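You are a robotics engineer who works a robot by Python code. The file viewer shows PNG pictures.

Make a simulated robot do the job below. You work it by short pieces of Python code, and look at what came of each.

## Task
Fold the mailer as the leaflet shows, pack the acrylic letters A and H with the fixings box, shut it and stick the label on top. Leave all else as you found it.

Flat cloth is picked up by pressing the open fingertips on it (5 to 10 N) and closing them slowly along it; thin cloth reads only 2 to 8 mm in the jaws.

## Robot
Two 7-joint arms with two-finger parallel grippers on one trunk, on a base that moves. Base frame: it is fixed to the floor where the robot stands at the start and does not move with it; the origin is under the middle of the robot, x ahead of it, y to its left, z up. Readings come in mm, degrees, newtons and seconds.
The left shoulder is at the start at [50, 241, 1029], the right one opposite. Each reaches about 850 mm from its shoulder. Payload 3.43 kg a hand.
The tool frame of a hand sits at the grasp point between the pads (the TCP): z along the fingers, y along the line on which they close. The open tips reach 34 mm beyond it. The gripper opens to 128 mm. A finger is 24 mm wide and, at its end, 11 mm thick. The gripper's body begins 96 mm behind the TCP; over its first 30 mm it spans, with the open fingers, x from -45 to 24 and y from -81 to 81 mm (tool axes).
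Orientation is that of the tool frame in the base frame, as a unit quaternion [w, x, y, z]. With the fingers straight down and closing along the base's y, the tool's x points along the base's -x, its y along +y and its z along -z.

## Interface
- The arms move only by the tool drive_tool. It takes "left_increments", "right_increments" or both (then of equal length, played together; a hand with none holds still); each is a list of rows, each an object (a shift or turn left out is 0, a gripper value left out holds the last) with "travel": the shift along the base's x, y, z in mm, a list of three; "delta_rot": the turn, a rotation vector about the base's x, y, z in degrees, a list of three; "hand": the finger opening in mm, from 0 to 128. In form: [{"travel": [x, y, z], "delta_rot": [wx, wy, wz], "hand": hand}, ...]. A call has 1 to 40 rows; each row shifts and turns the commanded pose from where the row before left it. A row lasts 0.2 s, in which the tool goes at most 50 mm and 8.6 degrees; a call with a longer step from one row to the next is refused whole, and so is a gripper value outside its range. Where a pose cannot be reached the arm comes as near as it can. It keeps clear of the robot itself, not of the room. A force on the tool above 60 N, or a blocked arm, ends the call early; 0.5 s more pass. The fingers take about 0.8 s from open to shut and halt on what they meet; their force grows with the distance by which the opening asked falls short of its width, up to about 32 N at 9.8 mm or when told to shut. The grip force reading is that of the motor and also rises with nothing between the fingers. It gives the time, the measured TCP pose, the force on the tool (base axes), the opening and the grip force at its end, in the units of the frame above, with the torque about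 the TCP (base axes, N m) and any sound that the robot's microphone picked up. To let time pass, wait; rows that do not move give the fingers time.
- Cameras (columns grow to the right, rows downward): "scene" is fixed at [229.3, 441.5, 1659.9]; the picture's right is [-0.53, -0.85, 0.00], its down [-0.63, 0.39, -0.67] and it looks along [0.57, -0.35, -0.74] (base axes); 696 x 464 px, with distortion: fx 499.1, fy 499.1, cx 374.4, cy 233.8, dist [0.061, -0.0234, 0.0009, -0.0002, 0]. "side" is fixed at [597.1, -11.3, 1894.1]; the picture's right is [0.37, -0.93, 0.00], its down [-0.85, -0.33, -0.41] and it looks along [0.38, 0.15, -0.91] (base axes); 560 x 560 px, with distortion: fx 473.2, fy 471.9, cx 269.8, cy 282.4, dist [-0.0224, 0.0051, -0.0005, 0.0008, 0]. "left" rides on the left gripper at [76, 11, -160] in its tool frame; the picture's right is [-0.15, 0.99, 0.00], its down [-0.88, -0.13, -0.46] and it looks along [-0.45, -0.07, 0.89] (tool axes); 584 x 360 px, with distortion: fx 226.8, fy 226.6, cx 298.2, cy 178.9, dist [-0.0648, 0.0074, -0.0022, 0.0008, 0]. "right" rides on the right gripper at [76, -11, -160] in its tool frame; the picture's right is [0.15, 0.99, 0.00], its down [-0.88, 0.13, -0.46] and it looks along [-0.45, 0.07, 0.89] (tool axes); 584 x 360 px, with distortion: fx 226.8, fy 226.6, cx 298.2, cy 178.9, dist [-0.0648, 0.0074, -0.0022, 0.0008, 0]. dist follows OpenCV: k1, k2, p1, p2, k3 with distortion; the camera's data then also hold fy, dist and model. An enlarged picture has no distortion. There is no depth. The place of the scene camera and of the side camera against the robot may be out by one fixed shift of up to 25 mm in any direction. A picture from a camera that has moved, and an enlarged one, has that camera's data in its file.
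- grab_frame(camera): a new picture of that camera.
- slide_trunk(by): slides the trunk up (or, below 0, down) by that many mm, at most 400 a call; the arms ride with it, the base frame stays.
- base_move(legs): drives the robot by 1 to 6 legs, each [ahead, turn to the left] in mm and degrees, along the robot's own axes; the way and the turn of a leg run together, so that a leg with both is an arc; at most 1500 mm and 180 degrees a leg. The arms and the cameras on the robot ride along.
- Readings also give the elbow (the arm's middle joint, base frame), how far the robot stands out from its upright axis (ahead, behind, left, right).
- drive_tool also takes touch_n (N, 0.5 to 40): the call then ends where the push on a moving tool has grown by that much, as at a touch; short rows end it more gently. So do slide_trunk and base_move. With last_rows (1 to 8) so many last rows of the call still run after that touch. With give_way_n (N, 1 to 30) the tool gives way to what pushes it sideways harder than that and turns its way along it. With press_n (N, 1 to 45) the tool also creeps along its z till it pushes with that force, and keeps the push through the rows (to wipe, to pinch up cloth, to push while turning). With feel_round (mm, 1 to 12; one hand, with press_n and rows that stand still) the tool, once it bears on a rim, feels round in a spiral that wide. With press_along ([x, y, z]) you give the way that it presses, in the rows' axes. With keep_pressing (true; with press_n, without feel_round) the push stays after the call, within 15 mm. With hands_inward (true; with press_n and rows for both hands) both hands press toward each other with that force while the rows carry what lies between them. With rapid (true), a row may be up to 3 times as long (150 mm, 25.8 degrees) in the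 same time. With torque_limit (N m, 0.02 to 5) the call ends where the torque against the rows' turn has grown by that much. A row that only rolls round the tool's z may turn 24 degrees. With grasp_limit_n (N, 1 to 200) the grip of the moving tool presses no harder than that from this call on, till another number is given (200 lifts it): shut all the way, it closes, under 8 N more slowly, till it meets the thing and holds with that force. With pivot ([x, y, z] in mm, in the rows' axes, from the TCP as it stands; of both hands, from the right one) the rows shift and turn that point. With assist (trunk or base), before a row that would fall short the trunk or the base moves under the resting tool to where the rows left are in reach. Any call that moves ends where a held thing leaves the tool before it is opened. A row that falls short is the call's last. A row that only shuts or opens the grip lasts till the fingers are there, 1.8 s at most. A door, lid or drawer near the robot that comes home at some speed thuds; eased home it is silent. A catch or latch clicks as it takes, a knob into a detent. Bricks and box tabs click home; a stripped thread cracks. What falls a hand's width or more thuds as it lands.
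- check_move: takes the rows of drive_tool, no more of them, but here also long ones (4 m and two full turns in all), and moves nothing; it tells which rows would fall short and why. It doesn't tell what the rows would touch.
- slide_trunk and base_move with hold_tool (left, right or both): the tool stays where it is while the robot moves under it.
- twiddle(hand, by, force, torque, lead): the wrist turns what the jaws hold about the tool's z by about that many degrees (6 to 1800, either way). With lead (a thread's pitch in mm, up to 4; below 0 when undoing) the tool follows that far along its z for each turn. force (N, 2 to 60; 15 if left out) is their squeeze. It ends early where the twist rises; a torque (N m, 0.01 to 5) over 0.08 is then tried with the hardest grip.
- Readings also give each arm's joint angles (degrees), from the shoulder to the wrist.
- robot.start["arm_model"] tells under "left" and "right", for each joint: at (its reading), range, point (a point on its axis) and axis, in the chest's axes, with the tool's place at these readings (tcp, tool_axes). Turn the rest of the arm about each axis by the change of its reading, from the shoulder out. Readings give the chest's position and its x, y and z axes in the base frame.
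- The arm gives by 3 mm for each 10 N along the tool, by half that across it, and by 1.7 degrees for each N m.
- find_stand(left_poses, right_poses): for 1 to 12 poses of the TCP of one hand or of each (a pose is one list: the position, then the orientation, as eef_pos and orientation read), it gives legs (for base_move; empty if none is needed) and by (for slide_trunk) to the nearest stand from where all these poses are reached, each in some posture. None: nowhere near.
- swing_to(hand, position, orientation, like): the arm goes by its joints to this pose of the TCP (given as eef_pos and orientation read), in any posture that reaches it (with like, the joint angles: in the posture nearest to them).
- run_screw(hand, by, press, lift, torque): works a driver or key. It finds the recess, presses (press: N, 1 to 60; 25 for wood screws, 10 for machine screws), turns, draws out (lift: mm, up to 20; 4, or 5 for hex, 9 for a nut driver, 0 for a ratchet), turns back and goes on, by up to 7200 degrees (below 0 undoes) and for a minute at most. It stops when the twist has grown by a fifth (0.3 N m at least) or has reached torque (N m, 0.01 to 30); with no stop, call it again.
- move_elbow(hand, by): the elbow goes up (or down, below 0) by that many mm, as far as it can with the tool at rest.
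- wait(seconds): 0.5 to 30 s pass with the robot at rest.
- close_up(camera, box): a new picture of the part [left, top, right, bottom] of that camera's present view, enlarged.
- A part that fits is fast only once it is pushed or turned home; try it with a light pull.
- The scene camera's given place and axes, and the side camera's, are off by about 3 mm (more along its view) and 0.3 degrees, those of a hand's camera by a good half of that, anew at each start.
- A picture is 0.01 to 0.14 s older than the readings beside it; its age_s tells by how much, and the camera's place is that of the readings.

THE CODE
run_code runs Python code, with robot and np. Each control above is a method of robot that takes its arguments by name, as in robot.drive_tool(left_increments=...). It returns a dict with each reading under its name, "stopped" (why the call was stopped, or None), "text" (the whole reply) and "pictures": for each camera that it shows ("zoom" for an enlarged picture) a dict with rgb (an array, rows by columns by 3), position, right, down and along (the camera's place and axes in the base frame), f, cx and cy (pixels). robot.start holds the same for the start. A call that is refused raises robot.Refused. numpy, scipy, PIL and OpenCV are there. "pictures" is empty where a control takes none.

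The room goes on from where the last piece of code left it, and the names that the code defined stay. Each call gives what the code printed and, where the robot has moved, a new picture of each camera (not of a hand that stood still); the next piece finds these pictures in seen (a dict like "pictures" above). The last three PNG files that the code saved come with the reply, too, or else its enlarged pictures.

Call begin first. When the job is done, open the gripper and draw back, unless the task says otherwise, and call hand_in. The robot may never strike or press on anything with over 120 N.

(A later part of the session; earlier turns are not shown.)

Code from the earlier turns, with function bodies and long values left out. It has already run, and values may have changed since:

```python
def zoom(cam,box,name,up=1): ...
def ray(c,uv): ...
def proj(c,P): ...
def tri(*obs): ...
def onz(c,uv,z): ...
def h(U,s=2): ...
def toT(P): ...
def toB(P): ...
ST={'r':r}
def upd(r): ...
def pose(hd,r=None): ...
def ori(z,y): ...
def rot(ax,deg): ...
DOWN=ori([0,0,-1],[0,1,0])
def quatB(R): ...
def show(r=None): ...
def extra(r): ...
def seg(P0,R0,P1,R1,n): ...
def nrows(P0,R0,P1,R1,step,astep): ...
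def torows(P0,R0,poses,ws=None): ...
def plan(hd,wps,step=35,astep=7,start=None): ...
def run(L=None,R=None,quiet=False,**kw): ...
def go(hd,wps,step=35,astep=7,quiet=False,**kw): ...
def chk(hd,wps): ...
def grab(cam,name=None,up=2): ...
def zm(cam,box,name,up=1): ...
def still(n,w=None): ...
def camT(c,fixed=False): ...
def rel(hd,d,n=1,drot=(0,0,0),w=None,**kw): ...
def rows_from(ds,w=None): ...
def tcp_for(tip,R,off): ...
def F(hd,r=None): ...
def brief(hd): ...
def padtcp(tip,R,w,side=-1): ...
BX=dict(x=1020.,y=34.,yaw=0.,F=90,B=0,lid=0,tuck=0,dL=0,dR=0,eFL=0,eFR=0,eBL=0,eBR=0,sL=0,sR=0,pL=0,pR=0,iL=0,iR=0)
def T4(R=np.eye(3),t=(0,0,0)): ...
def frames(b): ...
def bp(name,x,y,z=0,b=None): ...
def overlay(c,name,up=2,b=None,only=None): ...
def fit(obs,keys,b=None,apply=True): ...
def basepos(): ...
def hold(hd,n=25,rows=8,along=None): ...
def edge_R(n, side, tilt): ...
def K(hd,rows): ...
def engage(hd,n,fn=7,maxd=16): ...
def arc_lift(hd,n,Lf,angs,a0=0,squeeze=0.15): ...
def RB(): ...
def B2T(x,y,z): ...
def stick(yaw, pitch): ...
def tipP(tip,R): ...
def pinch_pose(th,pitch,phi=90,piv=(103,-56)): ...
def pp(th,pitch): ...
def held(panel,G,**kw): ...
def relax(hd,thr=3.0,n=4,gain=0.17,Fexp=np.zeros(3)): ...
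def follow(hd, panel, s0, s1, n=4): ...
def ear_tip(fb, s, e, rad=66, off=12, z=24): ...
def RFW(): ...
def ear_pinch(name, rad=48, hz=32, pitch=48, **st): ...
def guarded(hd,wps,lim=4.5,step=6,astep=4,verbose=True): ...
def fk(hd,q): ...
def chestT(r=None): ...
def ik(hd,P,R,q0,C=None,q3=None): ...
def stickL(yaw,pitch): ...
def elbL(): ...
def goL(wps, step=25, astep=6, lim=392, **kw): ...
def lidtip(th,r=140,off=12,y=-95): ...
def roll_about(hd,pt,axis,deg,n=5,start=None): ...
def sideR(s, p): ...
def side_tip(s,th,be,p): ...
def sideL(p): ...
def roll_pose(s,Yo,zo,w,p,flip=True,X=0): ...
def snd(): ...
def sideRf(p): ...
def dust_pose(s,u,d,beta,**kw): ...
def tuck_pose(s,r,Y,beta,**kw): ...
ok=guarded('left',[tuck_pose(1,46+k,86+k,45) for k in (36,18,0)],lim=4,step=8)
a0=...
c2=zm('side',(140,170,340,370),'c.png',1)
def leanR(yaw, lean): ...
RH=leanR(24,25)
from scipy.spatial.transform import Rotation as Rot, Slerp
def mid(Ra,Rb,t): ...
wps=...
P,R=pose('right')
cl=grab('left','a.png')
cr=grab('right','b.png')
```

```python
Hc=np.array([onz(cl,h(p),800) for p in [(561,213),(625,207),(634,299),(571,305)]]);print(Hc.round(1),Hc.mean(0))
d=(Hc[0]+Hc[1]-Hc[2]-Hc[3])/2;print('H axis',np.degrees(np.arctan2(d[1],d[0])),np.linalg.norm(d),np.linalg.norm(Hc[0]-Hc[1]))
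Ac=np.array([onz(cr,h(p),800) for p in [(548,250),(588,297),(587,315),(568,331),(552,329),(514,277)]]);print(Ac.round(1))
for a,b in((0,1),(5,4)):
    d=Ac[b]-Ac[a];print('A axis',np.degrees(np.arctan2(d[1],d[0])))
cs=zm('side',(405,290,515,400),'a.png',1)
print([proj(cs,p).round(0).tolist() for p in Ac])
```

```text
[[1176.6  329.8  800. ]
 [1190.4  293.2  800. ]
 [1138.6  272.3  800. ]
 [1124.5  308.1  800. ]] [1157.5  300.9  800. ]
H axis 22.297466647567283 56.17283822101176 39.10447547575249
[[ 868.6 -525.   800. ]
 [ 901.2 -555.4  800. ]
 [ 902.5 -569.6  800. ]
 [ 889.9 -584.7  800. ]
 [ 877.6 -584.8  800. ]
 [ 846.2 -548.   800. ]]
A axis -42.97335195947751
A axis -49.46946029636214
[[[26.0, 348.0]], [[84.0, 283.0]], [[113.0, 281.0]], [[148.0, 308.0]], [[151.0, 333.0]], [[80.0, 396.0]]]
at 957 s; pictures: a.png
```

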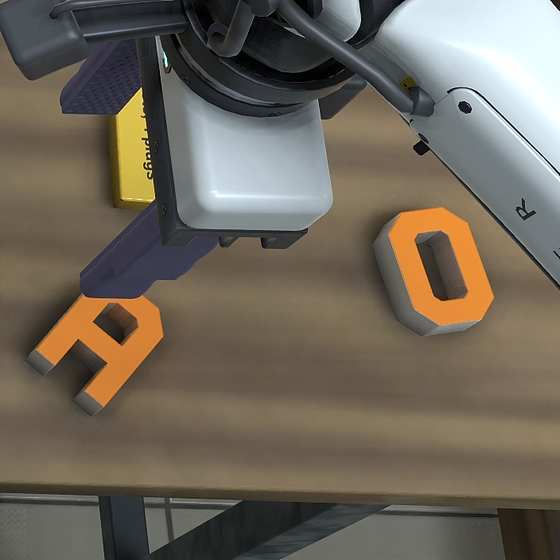

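```python
def leanN(yaw,lean): return rot('z',yaw)@rot('y',-lean)@DOWN   # camera on the near side
RA=leanN(-43,10);tA=np.array([874.5,-558.5,786.])
wps=[(tipP(tA,RA)-RA[:,2]*60,RA,66)]
chk('right',wps+[(tipP(tA,RA),RA)])
go('right',wps,step=25,quiet=True);brief('right')
cr=grab('right','a.png')
ok=guarded('right',[(tipP(tA,RA)-RA[:,2]*k,RA) for k in (30,12,0)],lim=4,step=8)
cr=grab('right','b.png')
```

```text
every row is in reach
right [ 861.6 -547.6  879.6] F [0.8 0.5 0.2] T [0.02, 0.02, 0.0] w 65.5 
0 right [ 865.9 -551.5  848.3] F [0.9 0.1 0.7] T [-0.03, 0.02, -0.01] w 65.5 
1 right [ 870.  -553.3  832.1] F [ 0.9  0.  -0.3] T [-0.0, -0.01, -0.03] w 65.5 
2 right [ 867.8 -554.5  818.8] F [0.4 1.  0.3] T [-0.01, -0.01, 0.02] w 65.5
at 963 s; pictures: scene, right, side, a.png, b.png
```

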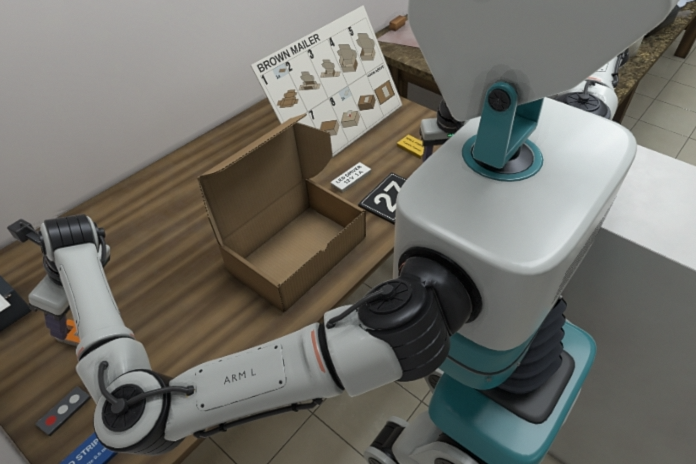

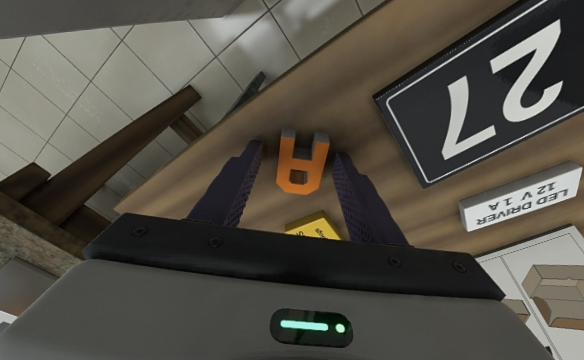

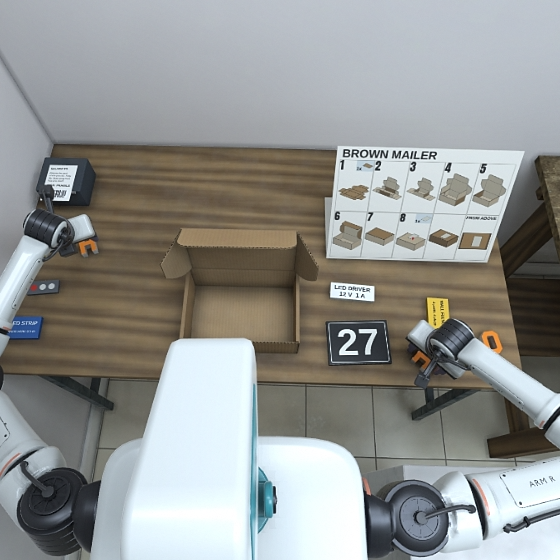

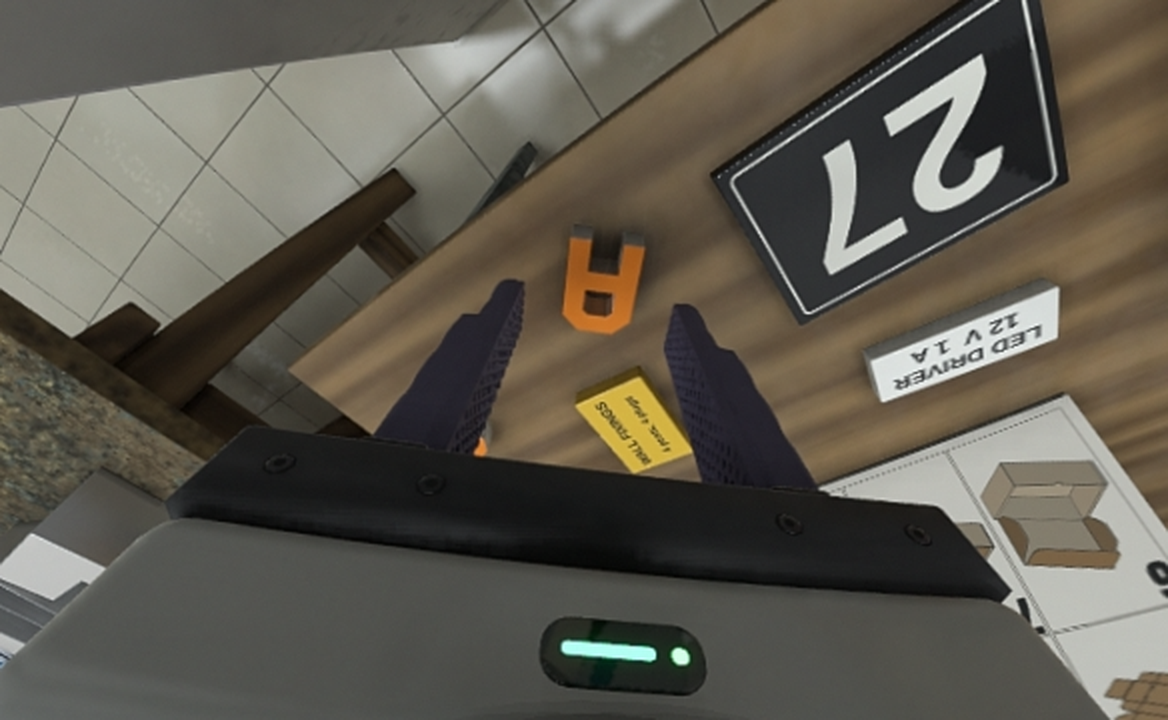

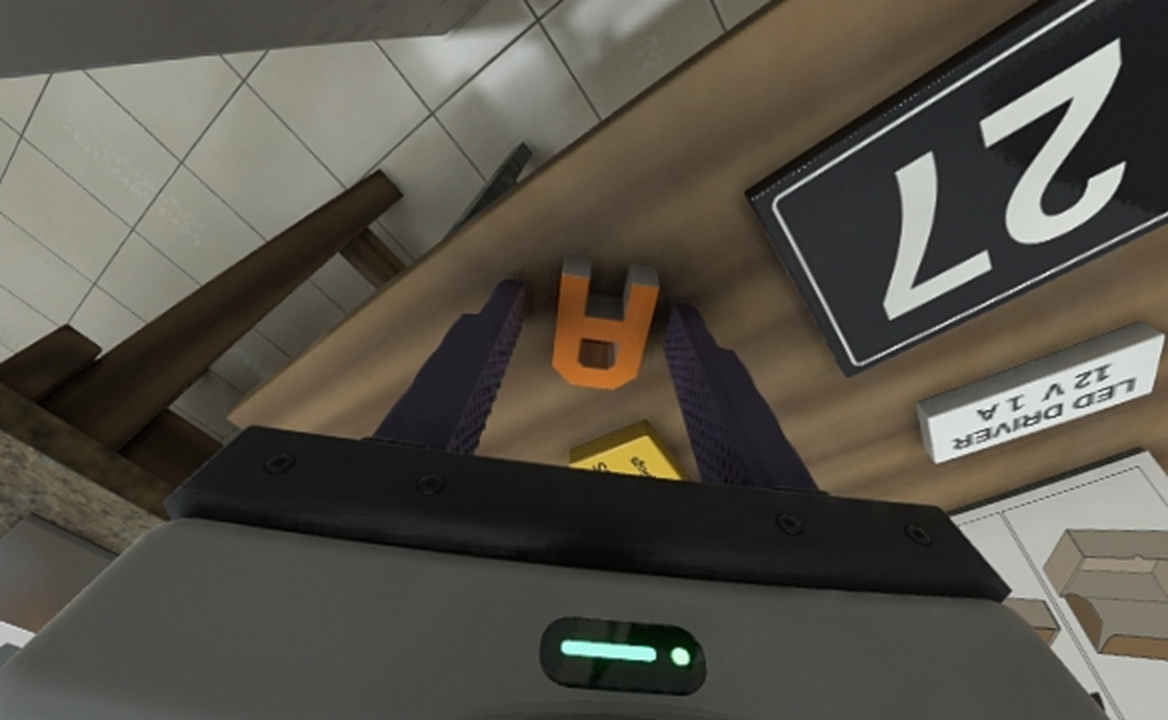

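```python
P,R=pose('right')
go('right',[(P+R[:,1]*3.5+[1.5,-1.5,0],R)],quiet=True)
run(R=still(1,0)+still(5),quiet=True,grasp_limit_n=15);brief('right');print(ST['r']['right_finger_force'])
zgA=pose('right')[0][2]
rel('right',[0,0,30],3,quiet=True);brief('right')
cr=grab('right','a.png')
P,R=pose('right');RP=leanN(BX['yaw'],10)
tP=B2T(-18,-72,0);tP[2]=786+2.4
wps=[(P+[0,0,110],R),(tipP(tP+[-25,-200,135],RP),RP),(tipP(tP+[-20,0,135],RP),RP)]
chk('right',wps)
r=go('right',wps,step=25,quiet=True);show()
cr=grab('right');overlay(cr,'b.png',2)
```

```text
right [ 872.1 -553.9  819.7] F [-1.  -0.8  3. ] T [0.02, 0.02, -0.01] w 38.5 
15.3
right [ 871.6 -554.8  848.8] F [0.  0.3 0.1] T [0.02, 0.02, -0.01] w 38.5 
every row is in reach
t 972.1 stopped: None
  left P [1109.3  280.4  900.5] z [ 0.38  0.17 -0.91] y [ 0.41 -0.91 -0.  ] F [ 0.1 -0.  -0.5] w 69.8 gf 0.0 elb [ 731.  322. 1082.] q [  65   50  -59   76 -125   79   44]
  right P [ 920.7 -189.5  957.6] z [ 0.18 -0.   -0.98] y [ 0.  1. -0.] F [ 0.4 -0.5 -0.8] w 38.5 gf 15.9 elb [ 838. -489. 1216.] q [101  22 -97 108 -91  84 -94]
  >> right joints allow a turn about the tool's z of: [270.0, -70.0]
at 972 s; pictures: scene, right, side, a.png, b.png
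```

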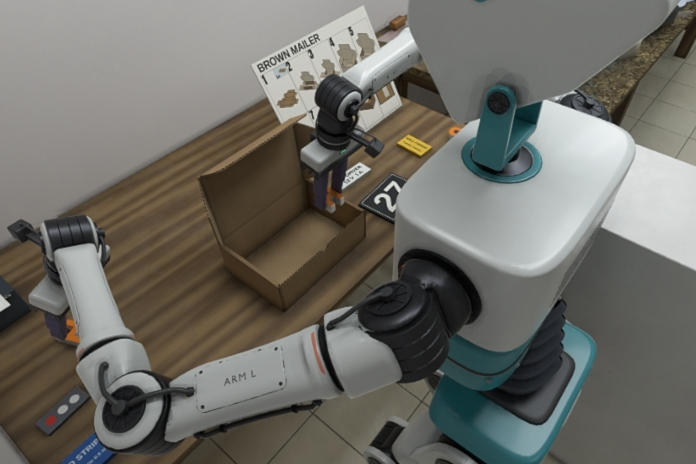

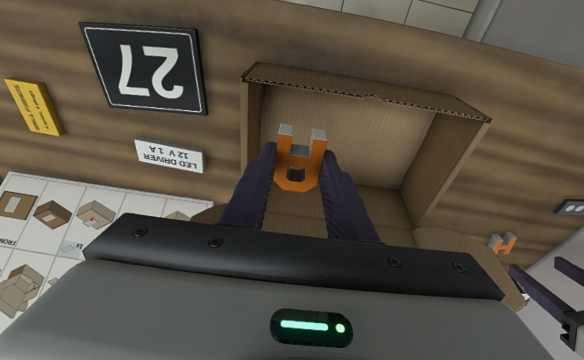

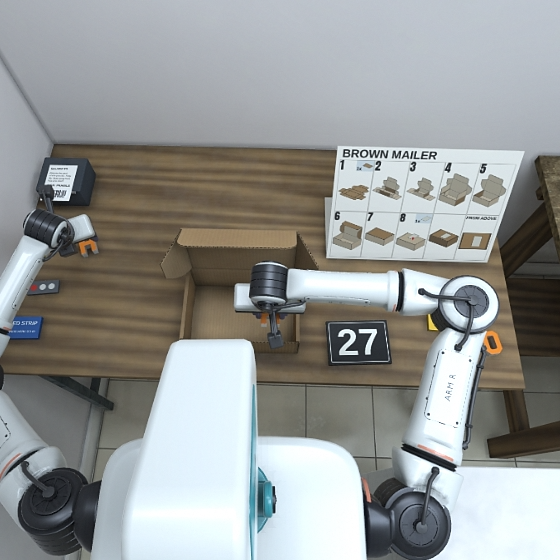

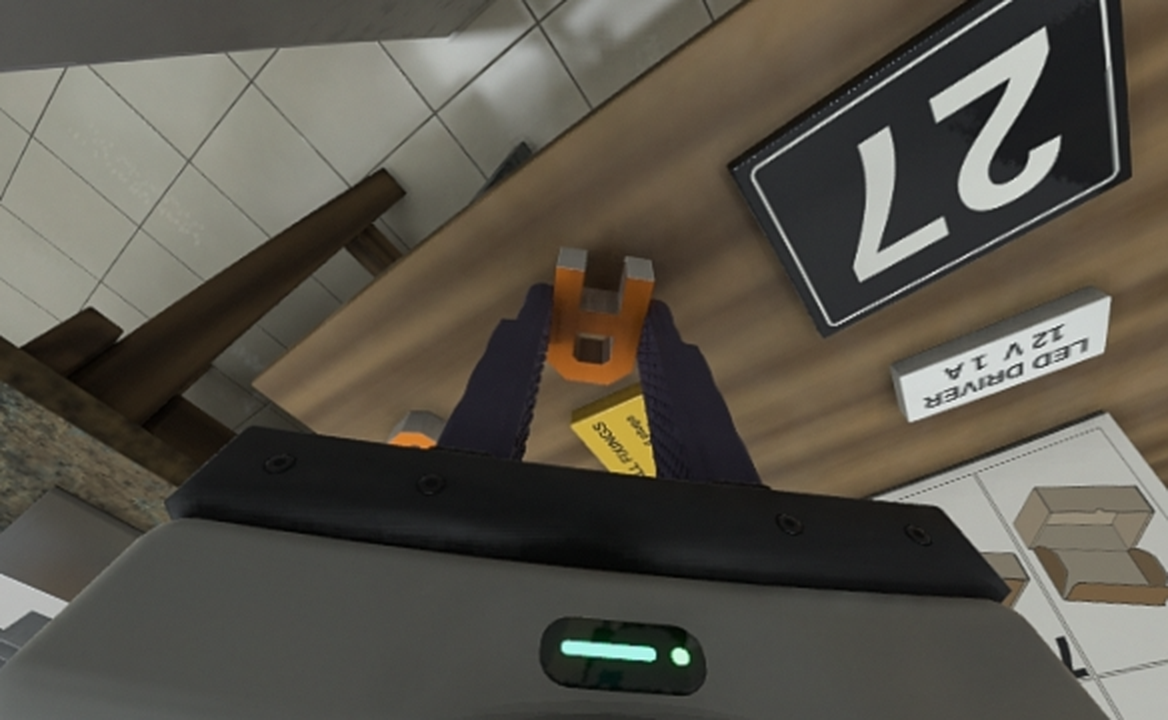

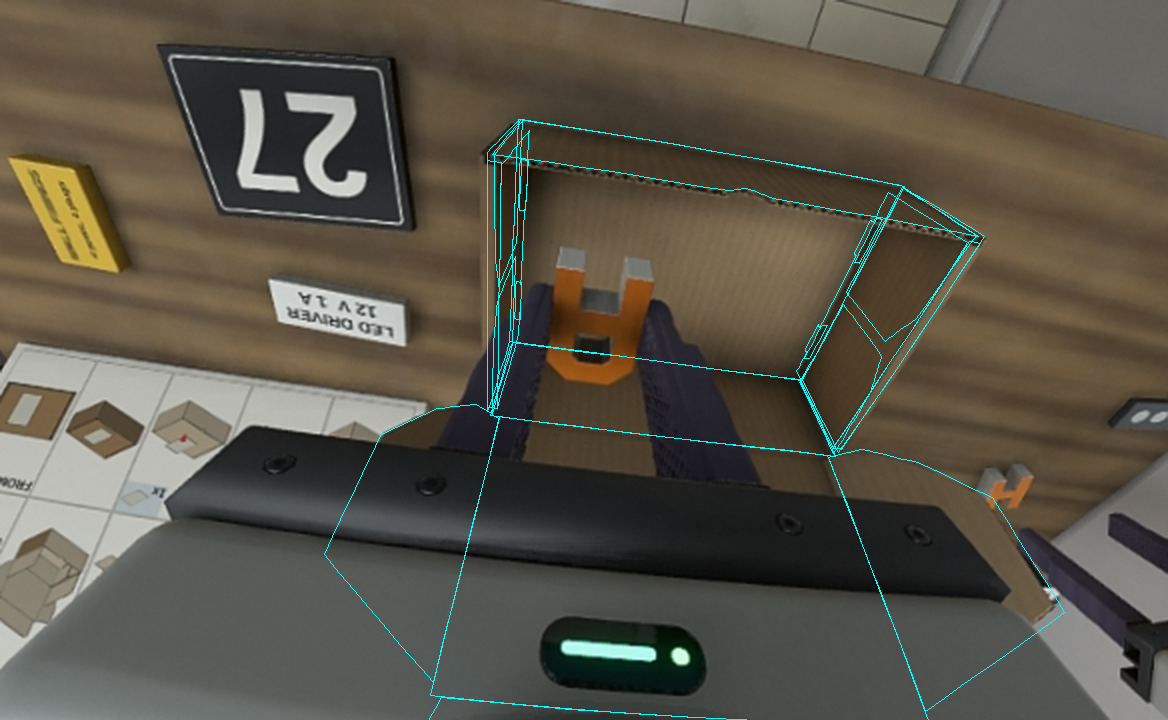

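```python
def set_down(hd,wps,zT,lim=2.5):
    if not guarded(hd,wps,lim=4,step=12): return False
    for i in range(12):
        if F(hd)[2]>lim or pose(hd)[0][2]<zT-2.5: break
        run(**K(hd,rows_from([np.array([0,0,-1.2])])+still(2)),quiet=True)
    brief(hd);return True
ok=set_down('right',[(tipP(tP+[-8,0,60],RP),RP),(tipP(tP+[0,0,15],RP),RP),(tipP(tP+[0,0,4],RP),RP)],zgA+2.3)
if ok:
    run(R=still(1,50)+still(3),quiet=True,grasp_limit_n=200);print(snd())
    P,R=pose('right')
    go('right',[(P+[-5,0,40],R),(P+[-25,0,140],R)],step=20,quiet=True);brief('right')
    cr=grab('right','a.png')
    RF=leanN(0,10);tF=np.array([988,-608.5,786.])
    wps=[(P+[-35,-200,150],R,95),(tipP(tF,RF)-RF[:,2]*90,RF,95)]
    chk('right',wps);go('right',wps,step=30,quiet=True);show()
    cr=grab('right','b.png')
```

```text
0 right [ 935.9 -195.7  880.5] F [-1.4 -0.4  0.2] T [-0.02, 0.02, 0.02] w 38.5 
1 right [ 941.3 -190.6  835.5] F [-0.  -0.4 -0.4] T [0.0, 0.01, 0.01] w 38.5 
2 right [ 942.1 -192.8  827.4] F [0.1 0.2 0. ] T [0.02, -0.01, 0.02] w 38.5 
right [ 942.8 -192.4  821.6] F [ 0.1 -1.   6.4] T [0.06, 0.16, 0.04] w 38.5 
[]
right [ 916.6 -194.6  962. ] F [-0.3  0.3  0.2] T [0.05, -0.03, 0.0] w 50.3 
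every row is in reach
t 988.4 stopped: None
  left P [1109.2  280.8  900.3] z [ 0.38  0.17 -0.91] y [ 0.41 -0.91 -0.  ] F [ 0.4  0.1 -0.8] w 69.8 gf 0.1 elb [ 731.  322. 1082.] q [  65   50  -59   76 -125   79   44]
  right P [ 971.7 -607.2  906.4] z [ 0.17  0.   -0.99] y [-0.  1.  0.] F [-0.4 -0.1  0.4] w 95.2 gf 0.0 elb [ 640. -686. 1164.] q [  94   76  -98   95  -93   76 -161]
  >> right joints allow a turn about the tool's z of: [330.0, -10.0]
at 988 s; pictures: scene, right, side, a.png, b.png
```

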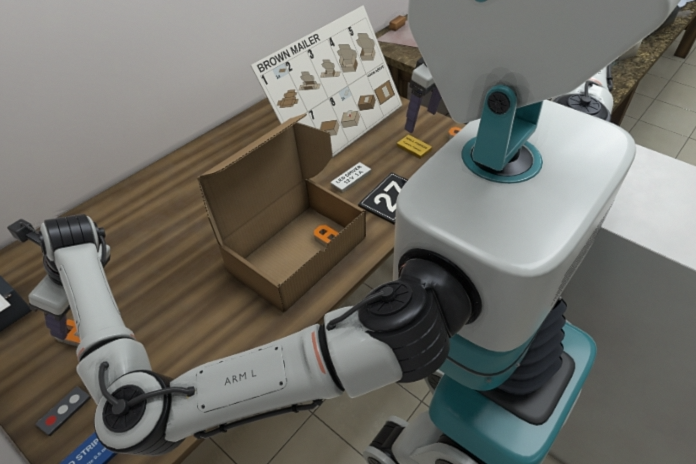

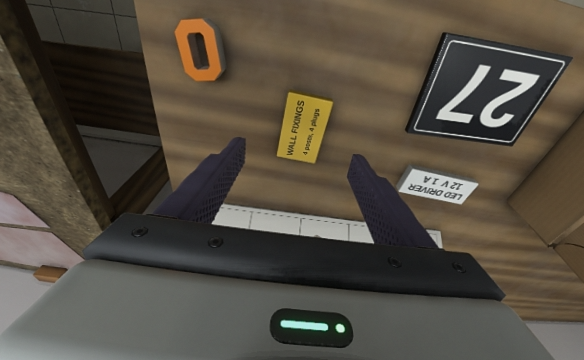

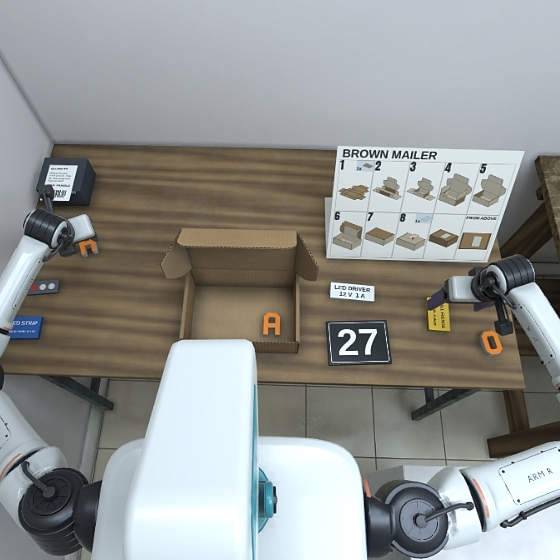

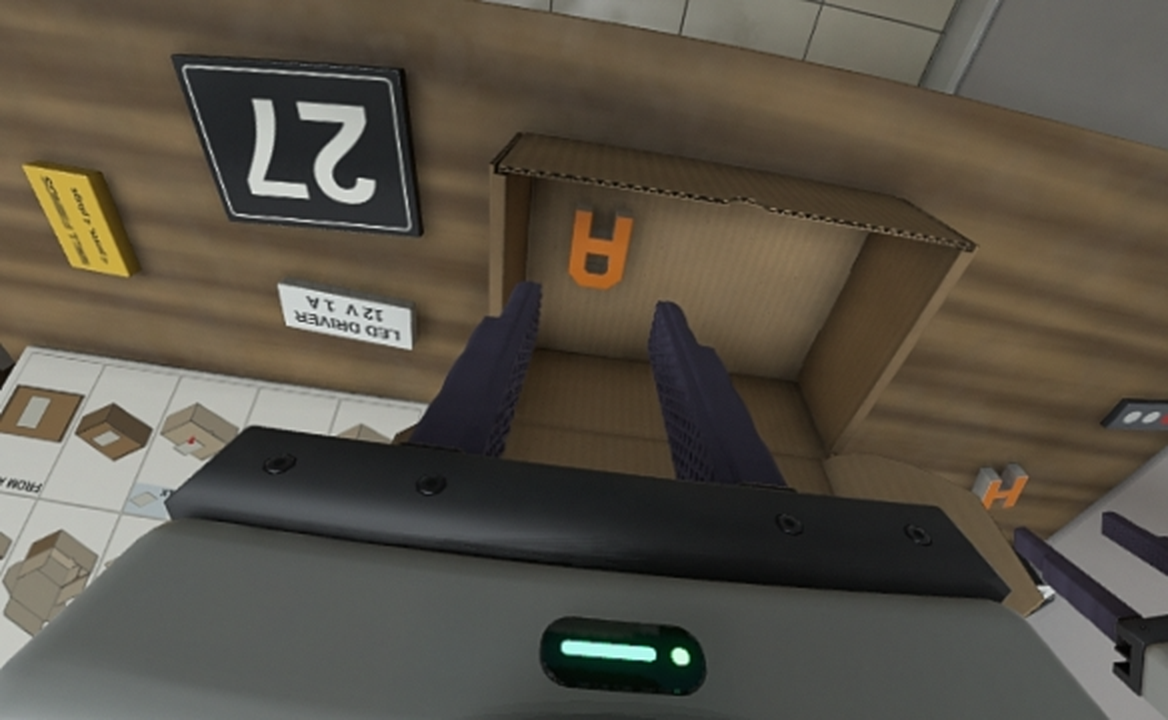

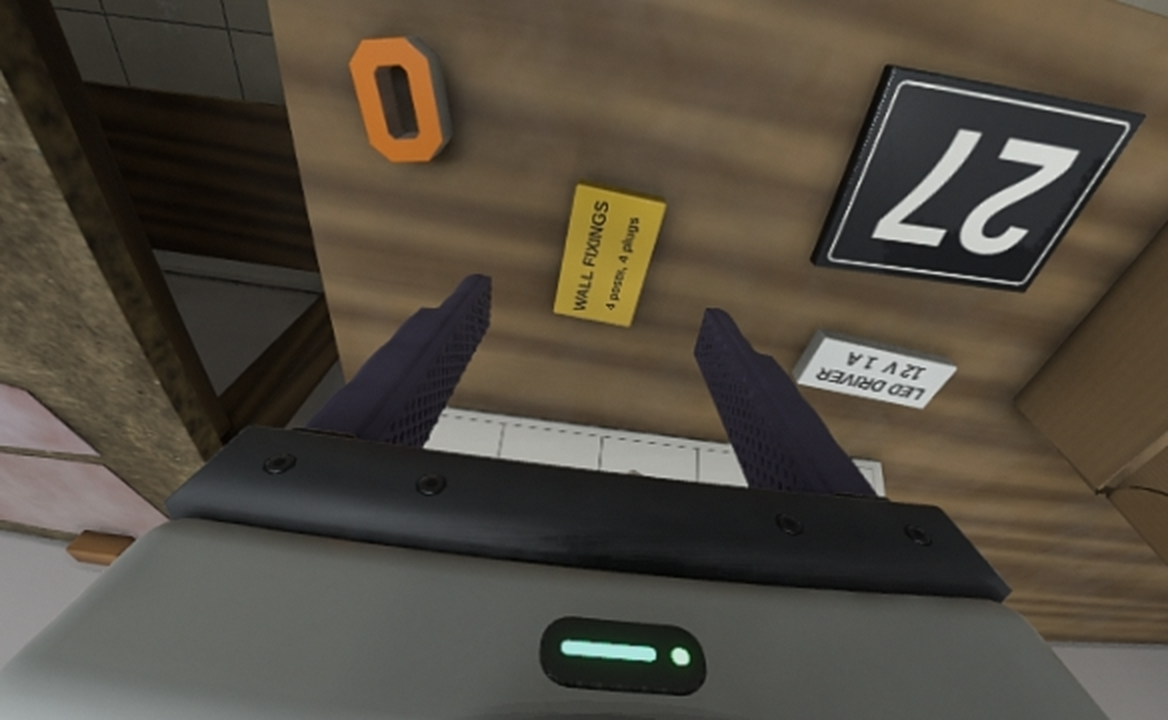

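```python
Fc=np.array([onz(cr,h(p),797) for p in [(577,183),(666,201),(631,326),(554,312)]]);print(Fc.round(1),Fc.mean(0))
RH=leanR(22.5,25);tH=np.array([1158.5,301.3,789.])
ok=guarded('left',[(tipP(tH,RH)-RH[:,2]*k,RH,66) for k in (55,25,10,0)],lim=4,step=10);print(elbL())
cl=grab('left','a.png')
```

```text
[[ 940.9 -625.6  797. ]
 [ 943.  -575.4  797. ]
 [1027.4 -578.9  797. ]
 [1024.9 -630.4  797. ]] [ 984.  -602.6  797. ]
0 left [1125.9  285.2  869.7] F [ 0.4  0.1 -0.7] T [0.0, 0.01, 0.02] w 65.9 
1 left [1137.3  291.6  844.7] F [-1.  -0.1 -1. ] T [0.0, 0.03, -0.01] w 65.9 
2 left [1141.4  296.5  828. ] F [0.3 0.3 0.9] T [0.02, -0.03, 0.01] w 65.9 
3 left [1143.8  294.2  817.9] F [ 0.1 -0.8  0. ] T [-0.03, 0.0, 0.02] w 65.9 
[ 750.9  288.2 1057.1]
at 993 s; pictures: scene, left, side, a.png
```

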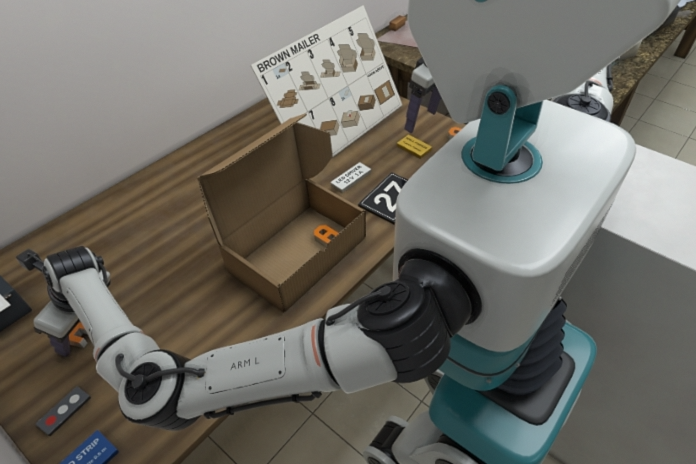

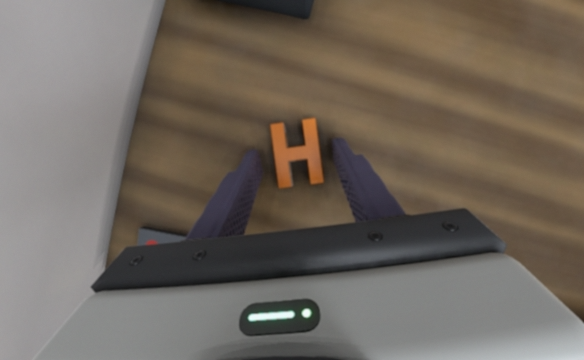

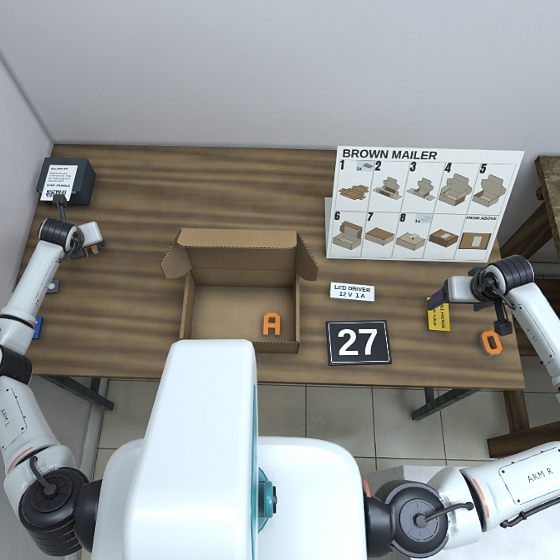

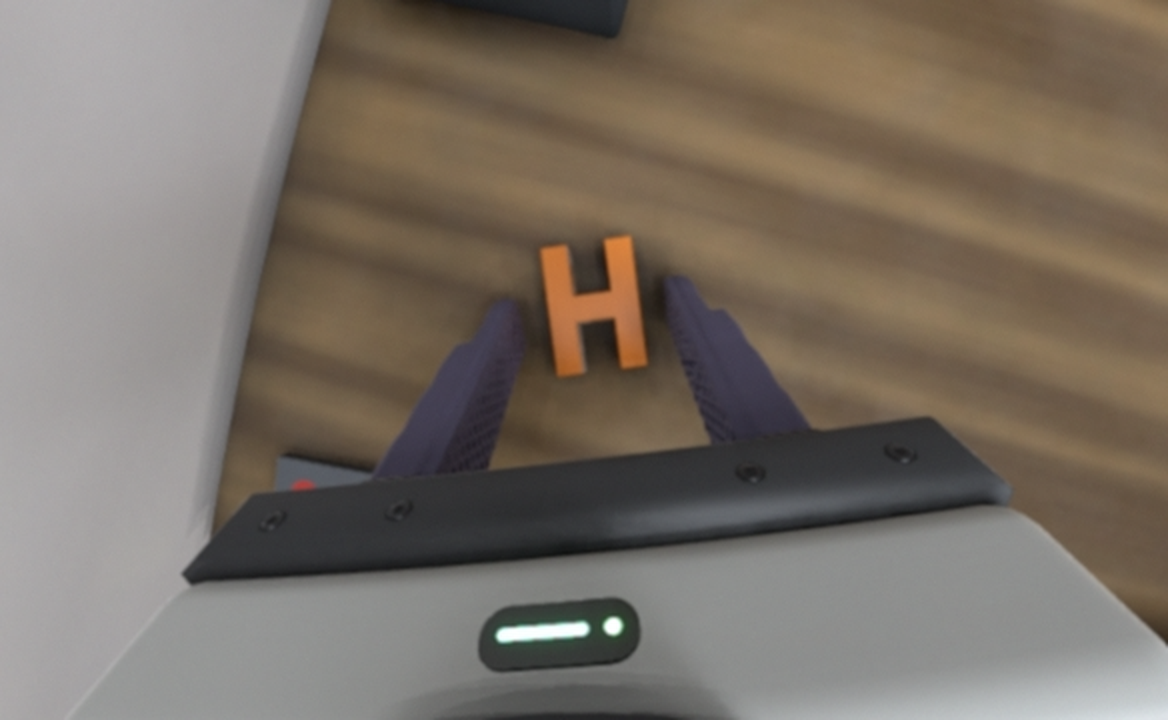

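```python
run(L=still(1,0)+still(5),quiet=True,grasp_limit_n=15);brief('left');print(ST['r']['left_finger_force'])
zgH=pose('left')[0][2]
rel('left',[0,0,30],3,quiet=True);brief('left')
P,R=pose('left');RP=leanR(BX['yaw'],25)
tP=B2T(0,70,0);tP[2]=787.3+2.4
R2=leanR(10,8);R3=leanR(0,20)
wps=[(P+[-10,-8,80],R),(tipP([990,190,910],R2),R2),(tipP([925,75,910],R3),R3),(tipP([935,tP[1],910],RP),RP)]
chk('left',wps)
ok=goL(wps)
cl=grab('left');overlay(cl,'a.png',2)
if ok and ST['r']['left_gripper_width']>30:
    ok=set_down('left',[(tipP(tP+[-15,0,60],RP),RP),(tipP(tP+[0,0,15],RP),RP),(tipP(tP+[0,0,4],RP),RP)],zgH+2.3)
show()
```

```text
left [1143.5  294.4  817.9] F [-0.8 -0.5 -0.6] T [0.03, -0.01, 0.02] w 38.3 
15.4
left [1142.8  294.6  850.7] F [ 0.6  0.6 -0.1] T [0.01, 0.02, 0.02] w 38.3 
every row is in reach
ok elbow [ 801.  239. 1088.] [  72   31  -74  125 -125  102   84]
0 left [937.5 -46.6 878.4] F [0.5 0.1 0.7] T [0.01, -0.0, 0.02] w 38.3 
1 left [952.3 -50.5 837.1] F [ 0.2 -0.2 -0.5] T [0.03, -0.0, 0.0] w 38.3 
2 left [952.4 -52.4 824. ] F [-1.1 -0.9 -0.8] T [-0.02, 0.04, 0.03] w 38.3 
left [951.4 -51.8 821.5] F [-0.3  0.3  2.9] T [-0.03, -0.04, -0.01] w 38.3 
t 1011.5 stopped: None
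  left P [951.4 -51.8 821.5] z [ 0.42  0.   -0.91] y [ 0. -1. -0.] F [-0.3  0.3  2.9] w 38.3 gf 15.7 elb [ 778.  240. 1032.] q [  62   31  -83  114 -140   88   80]
  right P [ 971.5 -607.   906.7] z [ 0.18 -0.   -0.98] y [-0.  1. -0.] F [ 0.   0.6 -0.3] w 95.2 gf 0.1 elb [ 640. -686. 1163.] q [  94   77  -98   95  -93   76 -161]
  >> left joints allow a turn about the tool's z of: [290.0, -120.0]
at 1012 s; pictures: scene, left, side, a.png
```

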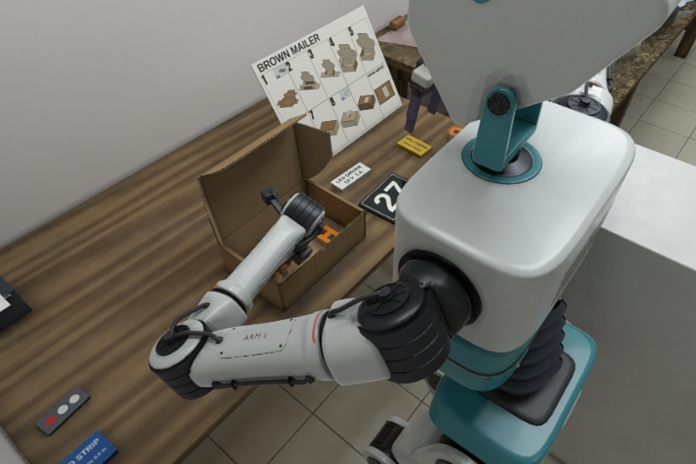

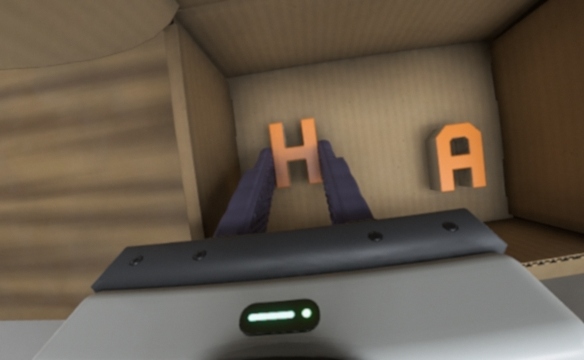

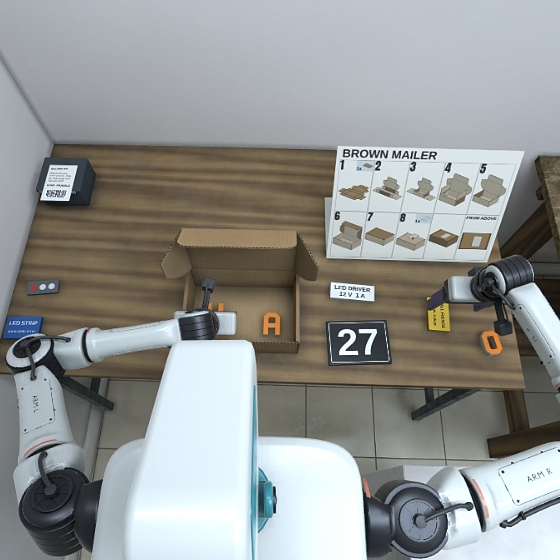

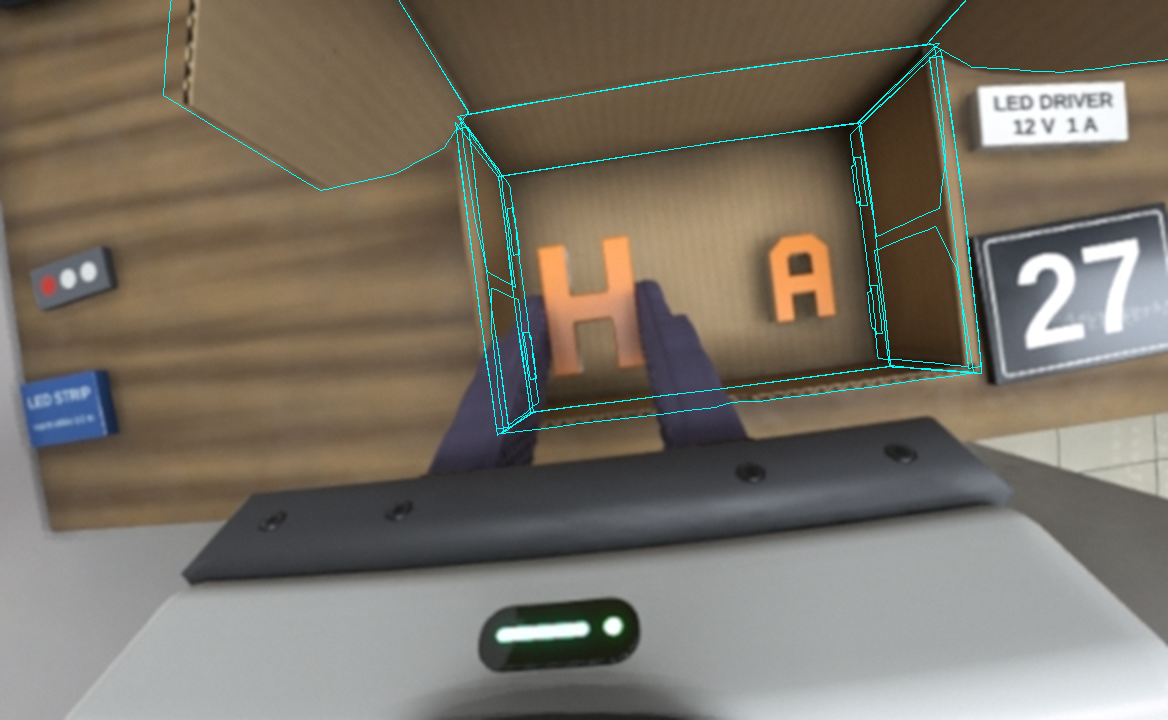

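```python
run(L=still(1,50)+still(3),quiet=True,grasp_limit_n=200);print(snd())
P,R=pose('left');R3=leanR(0,15)
print(goL([(P+[-10,0,40],R),(P+[-35,0,130],R),(tipP([925,110,930],R3),R3)],step=20))
RF=leanN(-2.7,10);tF=np.array([985,-603,786.])
wps=[(tipP(tF,RF)-RF[:,2]*k,RF,80) for k in (55,25,10,0)]
chk('right',wps)
ok=guarded('right',wps,lim=4,step=10);show()
cr=grab('right','a.png')
```

```text
[]
ok elbow [ 694.  359. 1121.] [  74   62  -65  125 -103   95   58]
True
every row is in reach
0 right [ 966.6 -602.1  872.9] F [-0.   0.5 -0.5] T [0.0, 0.01, -0.04] w 80.3 
1 right [ 974.7 -600.6  843.9] F [-1.   0.2 -0.1] T [-0.06, 0.01, 0.03] w 80.3 
2 right [ 976.9 -603.3  831. ] F [-0.7  0.6  0. ] T [0.03, 0.01, 0.0] w 80.3 
3 right [ 978.2 -601.8  818.3] F [-0.7 -0.2 -0.4] T [0.01, -0.01, 0.04] w 80.3 
t 1023.1 stopped: None
  left P [915.5 111.3 960.2] z [ 0.26 -0.01 -0.97] y [-0.01 -1.    0.01] F [-0.1  0.7  0.5] w 50.3 gf 0.1 elb [ 694.  359. 1121.] q [  74   62  -65  125 -103   95   58]
  right P [ 978.2 -601.8  818.3] z [ 0.18 -0.   -0.98] y [0.04 1.   0.  ] F [-0.7 -0.2 -0.4] w 80.3 gf 0.0 elb [ 663. -680. 1144.] q [  83   72 -101   90  -96   63 -157]
  >> right joints allow a turn about the tool's z of: [320.0, -10.0]
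at 1023 s; pictures: scene, right, left, side, a.png
```

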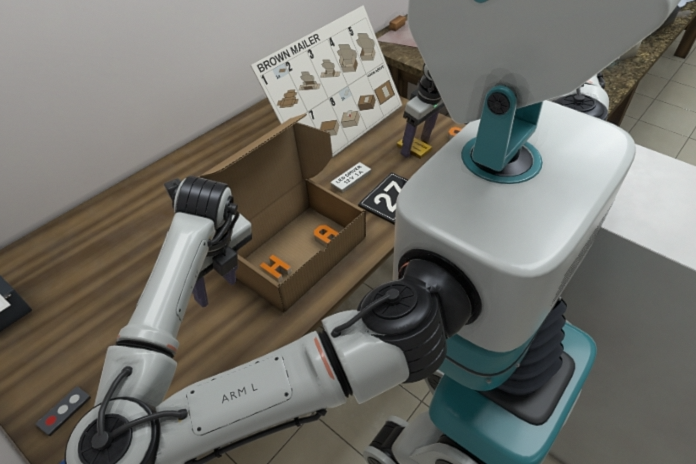

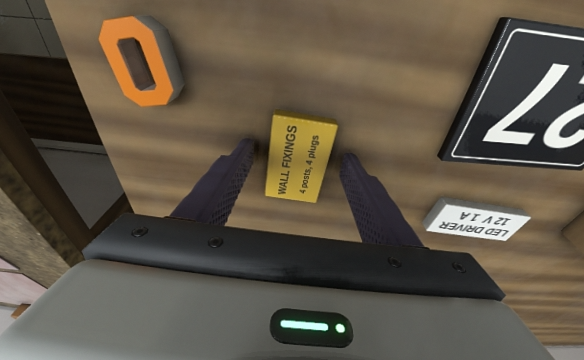

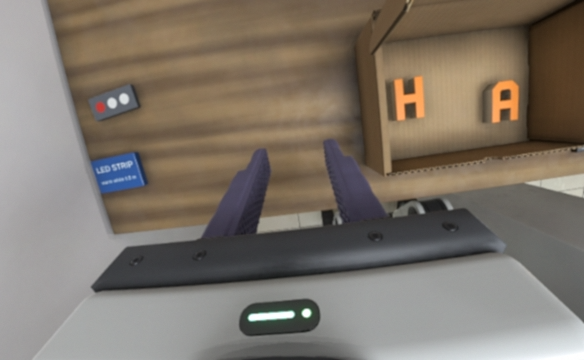

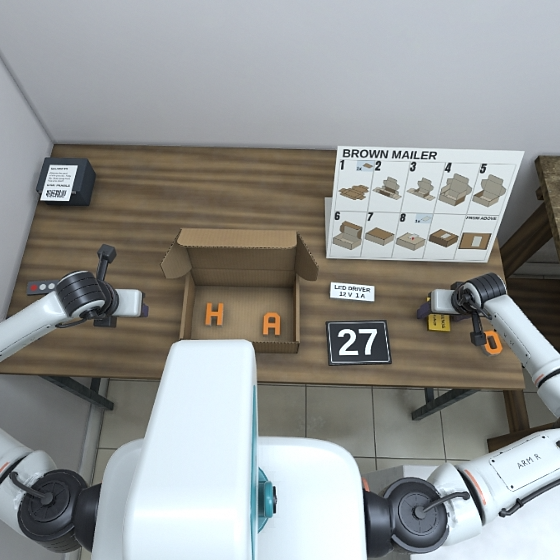

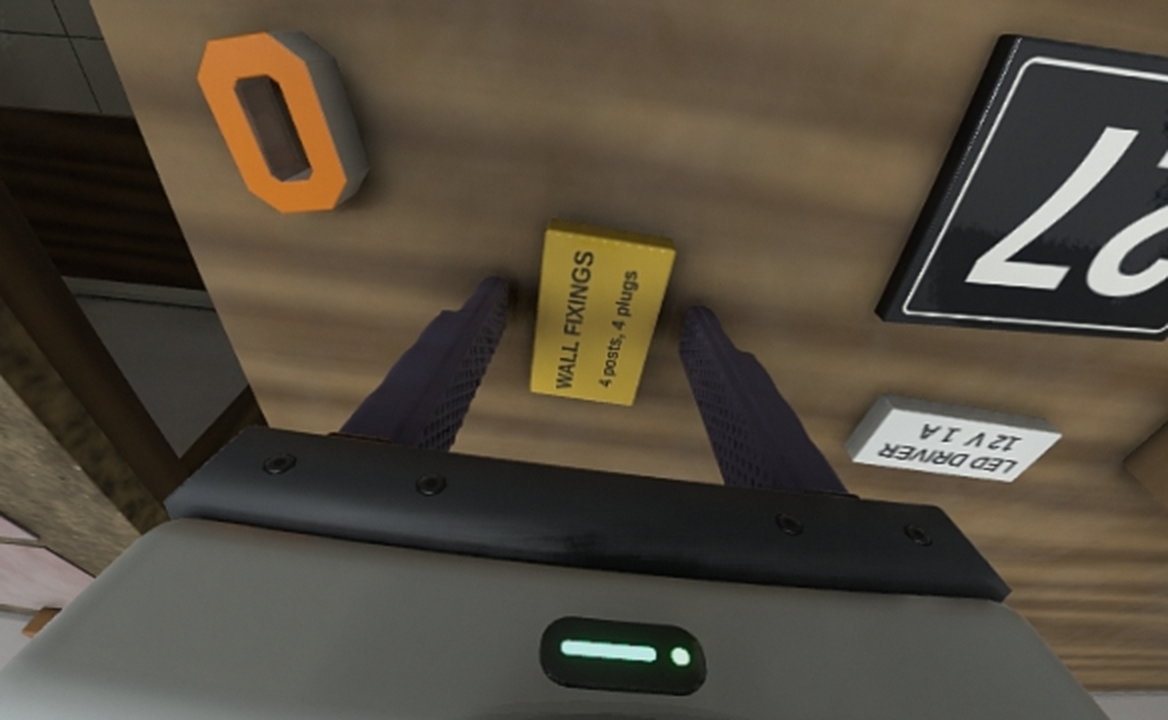

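```python
P,R=pose('right')
go('right',[(P+[0,2,0.3],R)],quiet=True)
run(R=still(1,0)+still(5),quiet=True,grasp_limit_n=14);brief('right');print(ST['r']['right_finger_force'])
zgF=pose('right')[0][2]
rel('right',[0,0,30],3,quiet=True);brief('right')
P,R=pose('right');RP=leanN(BX['yaw'],10)
tP=B2T(-10,-1.5,0);tP[2]=785+2.4
wps=[(P+[-30,10,110],R),(tipP(tP+[-30,-260,135],RP),RP),(tipP(tP+[-25,0,135],RP),RP)]
chk('right',wps)
r=go('right',wps,step=25,quiet=True);brief('right')
cr=grab('right','a.png')
if ST['r']['right_gripper_width']>40:
    ok=set_down('right',[(tipP(tP+[-10,0,60],RP),RP),(tipP(tP+[0,0,25],RP),RP),(tipP(tP+[0,0,4],RP),RP)],zgF+2.3)
show()
```

```text
right [ 978.  -602.7  819.2] F [ 0.6 -0.1  0. ] T [-0.01, -0.01, 0.0] w 51.3 
12.4
right [ 978.2 -601.8  849.5] F [-0.  -0.4 -0.3] T [0.02, 0.02, -0.02] w 51.3 
every row is in reach
right [ 925.5 -124.   954.6] F [ 0.2  0.2 -0.6] T [0.03, 0.02, -0.02] w 51.3 
0 right [ 941.3 -120.1  880.7] F [-1.5 -0.4  0. ] T [-0.01, 0.0, -0.03] w 51.3 
1 right [ 952.  -121.7  847.3] F [ 0.4  0.1 -1.4] T [0.02, -0.02, 0.0] w 51.3 
2 right [ 946.8 -122.1  825.2] F [-0.3 -0.6 -1. ] T [-0.01, 0.0, 0.0] w 51.3 
right [ 947.7 -122.1  822. ] F [-0.8 -0.   3. ] T [0.07, -0.06, 0.02] w 51.3 
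t 1039.5 stopped: None
  left P [915.6 111.3 960.6] z [ 0.26 -0.01 -0.97] y [-0.01 -1.    0.01] F [-0.3  0.3 -0.3] w 50.3 gf 0.0 elb [ 694.  359. 1121.] q [  74   62  -66  125 -103   95   58]
  right P [ 947.7 -122.1  822. ] z [ 0.17  0.   -0.98] y [0.01 1.   0.  ] F [-0.8 -0.   3. ] w 51.3 gf 12.0 elb [ 853. -410. 1128.] q [  85    8 -103   89 -105   75  -94]
  >> right joints allow a turn about the tool's z of: [300.0, -80.0]
at 1040 s; pictures: scene, right, side, a.png
```

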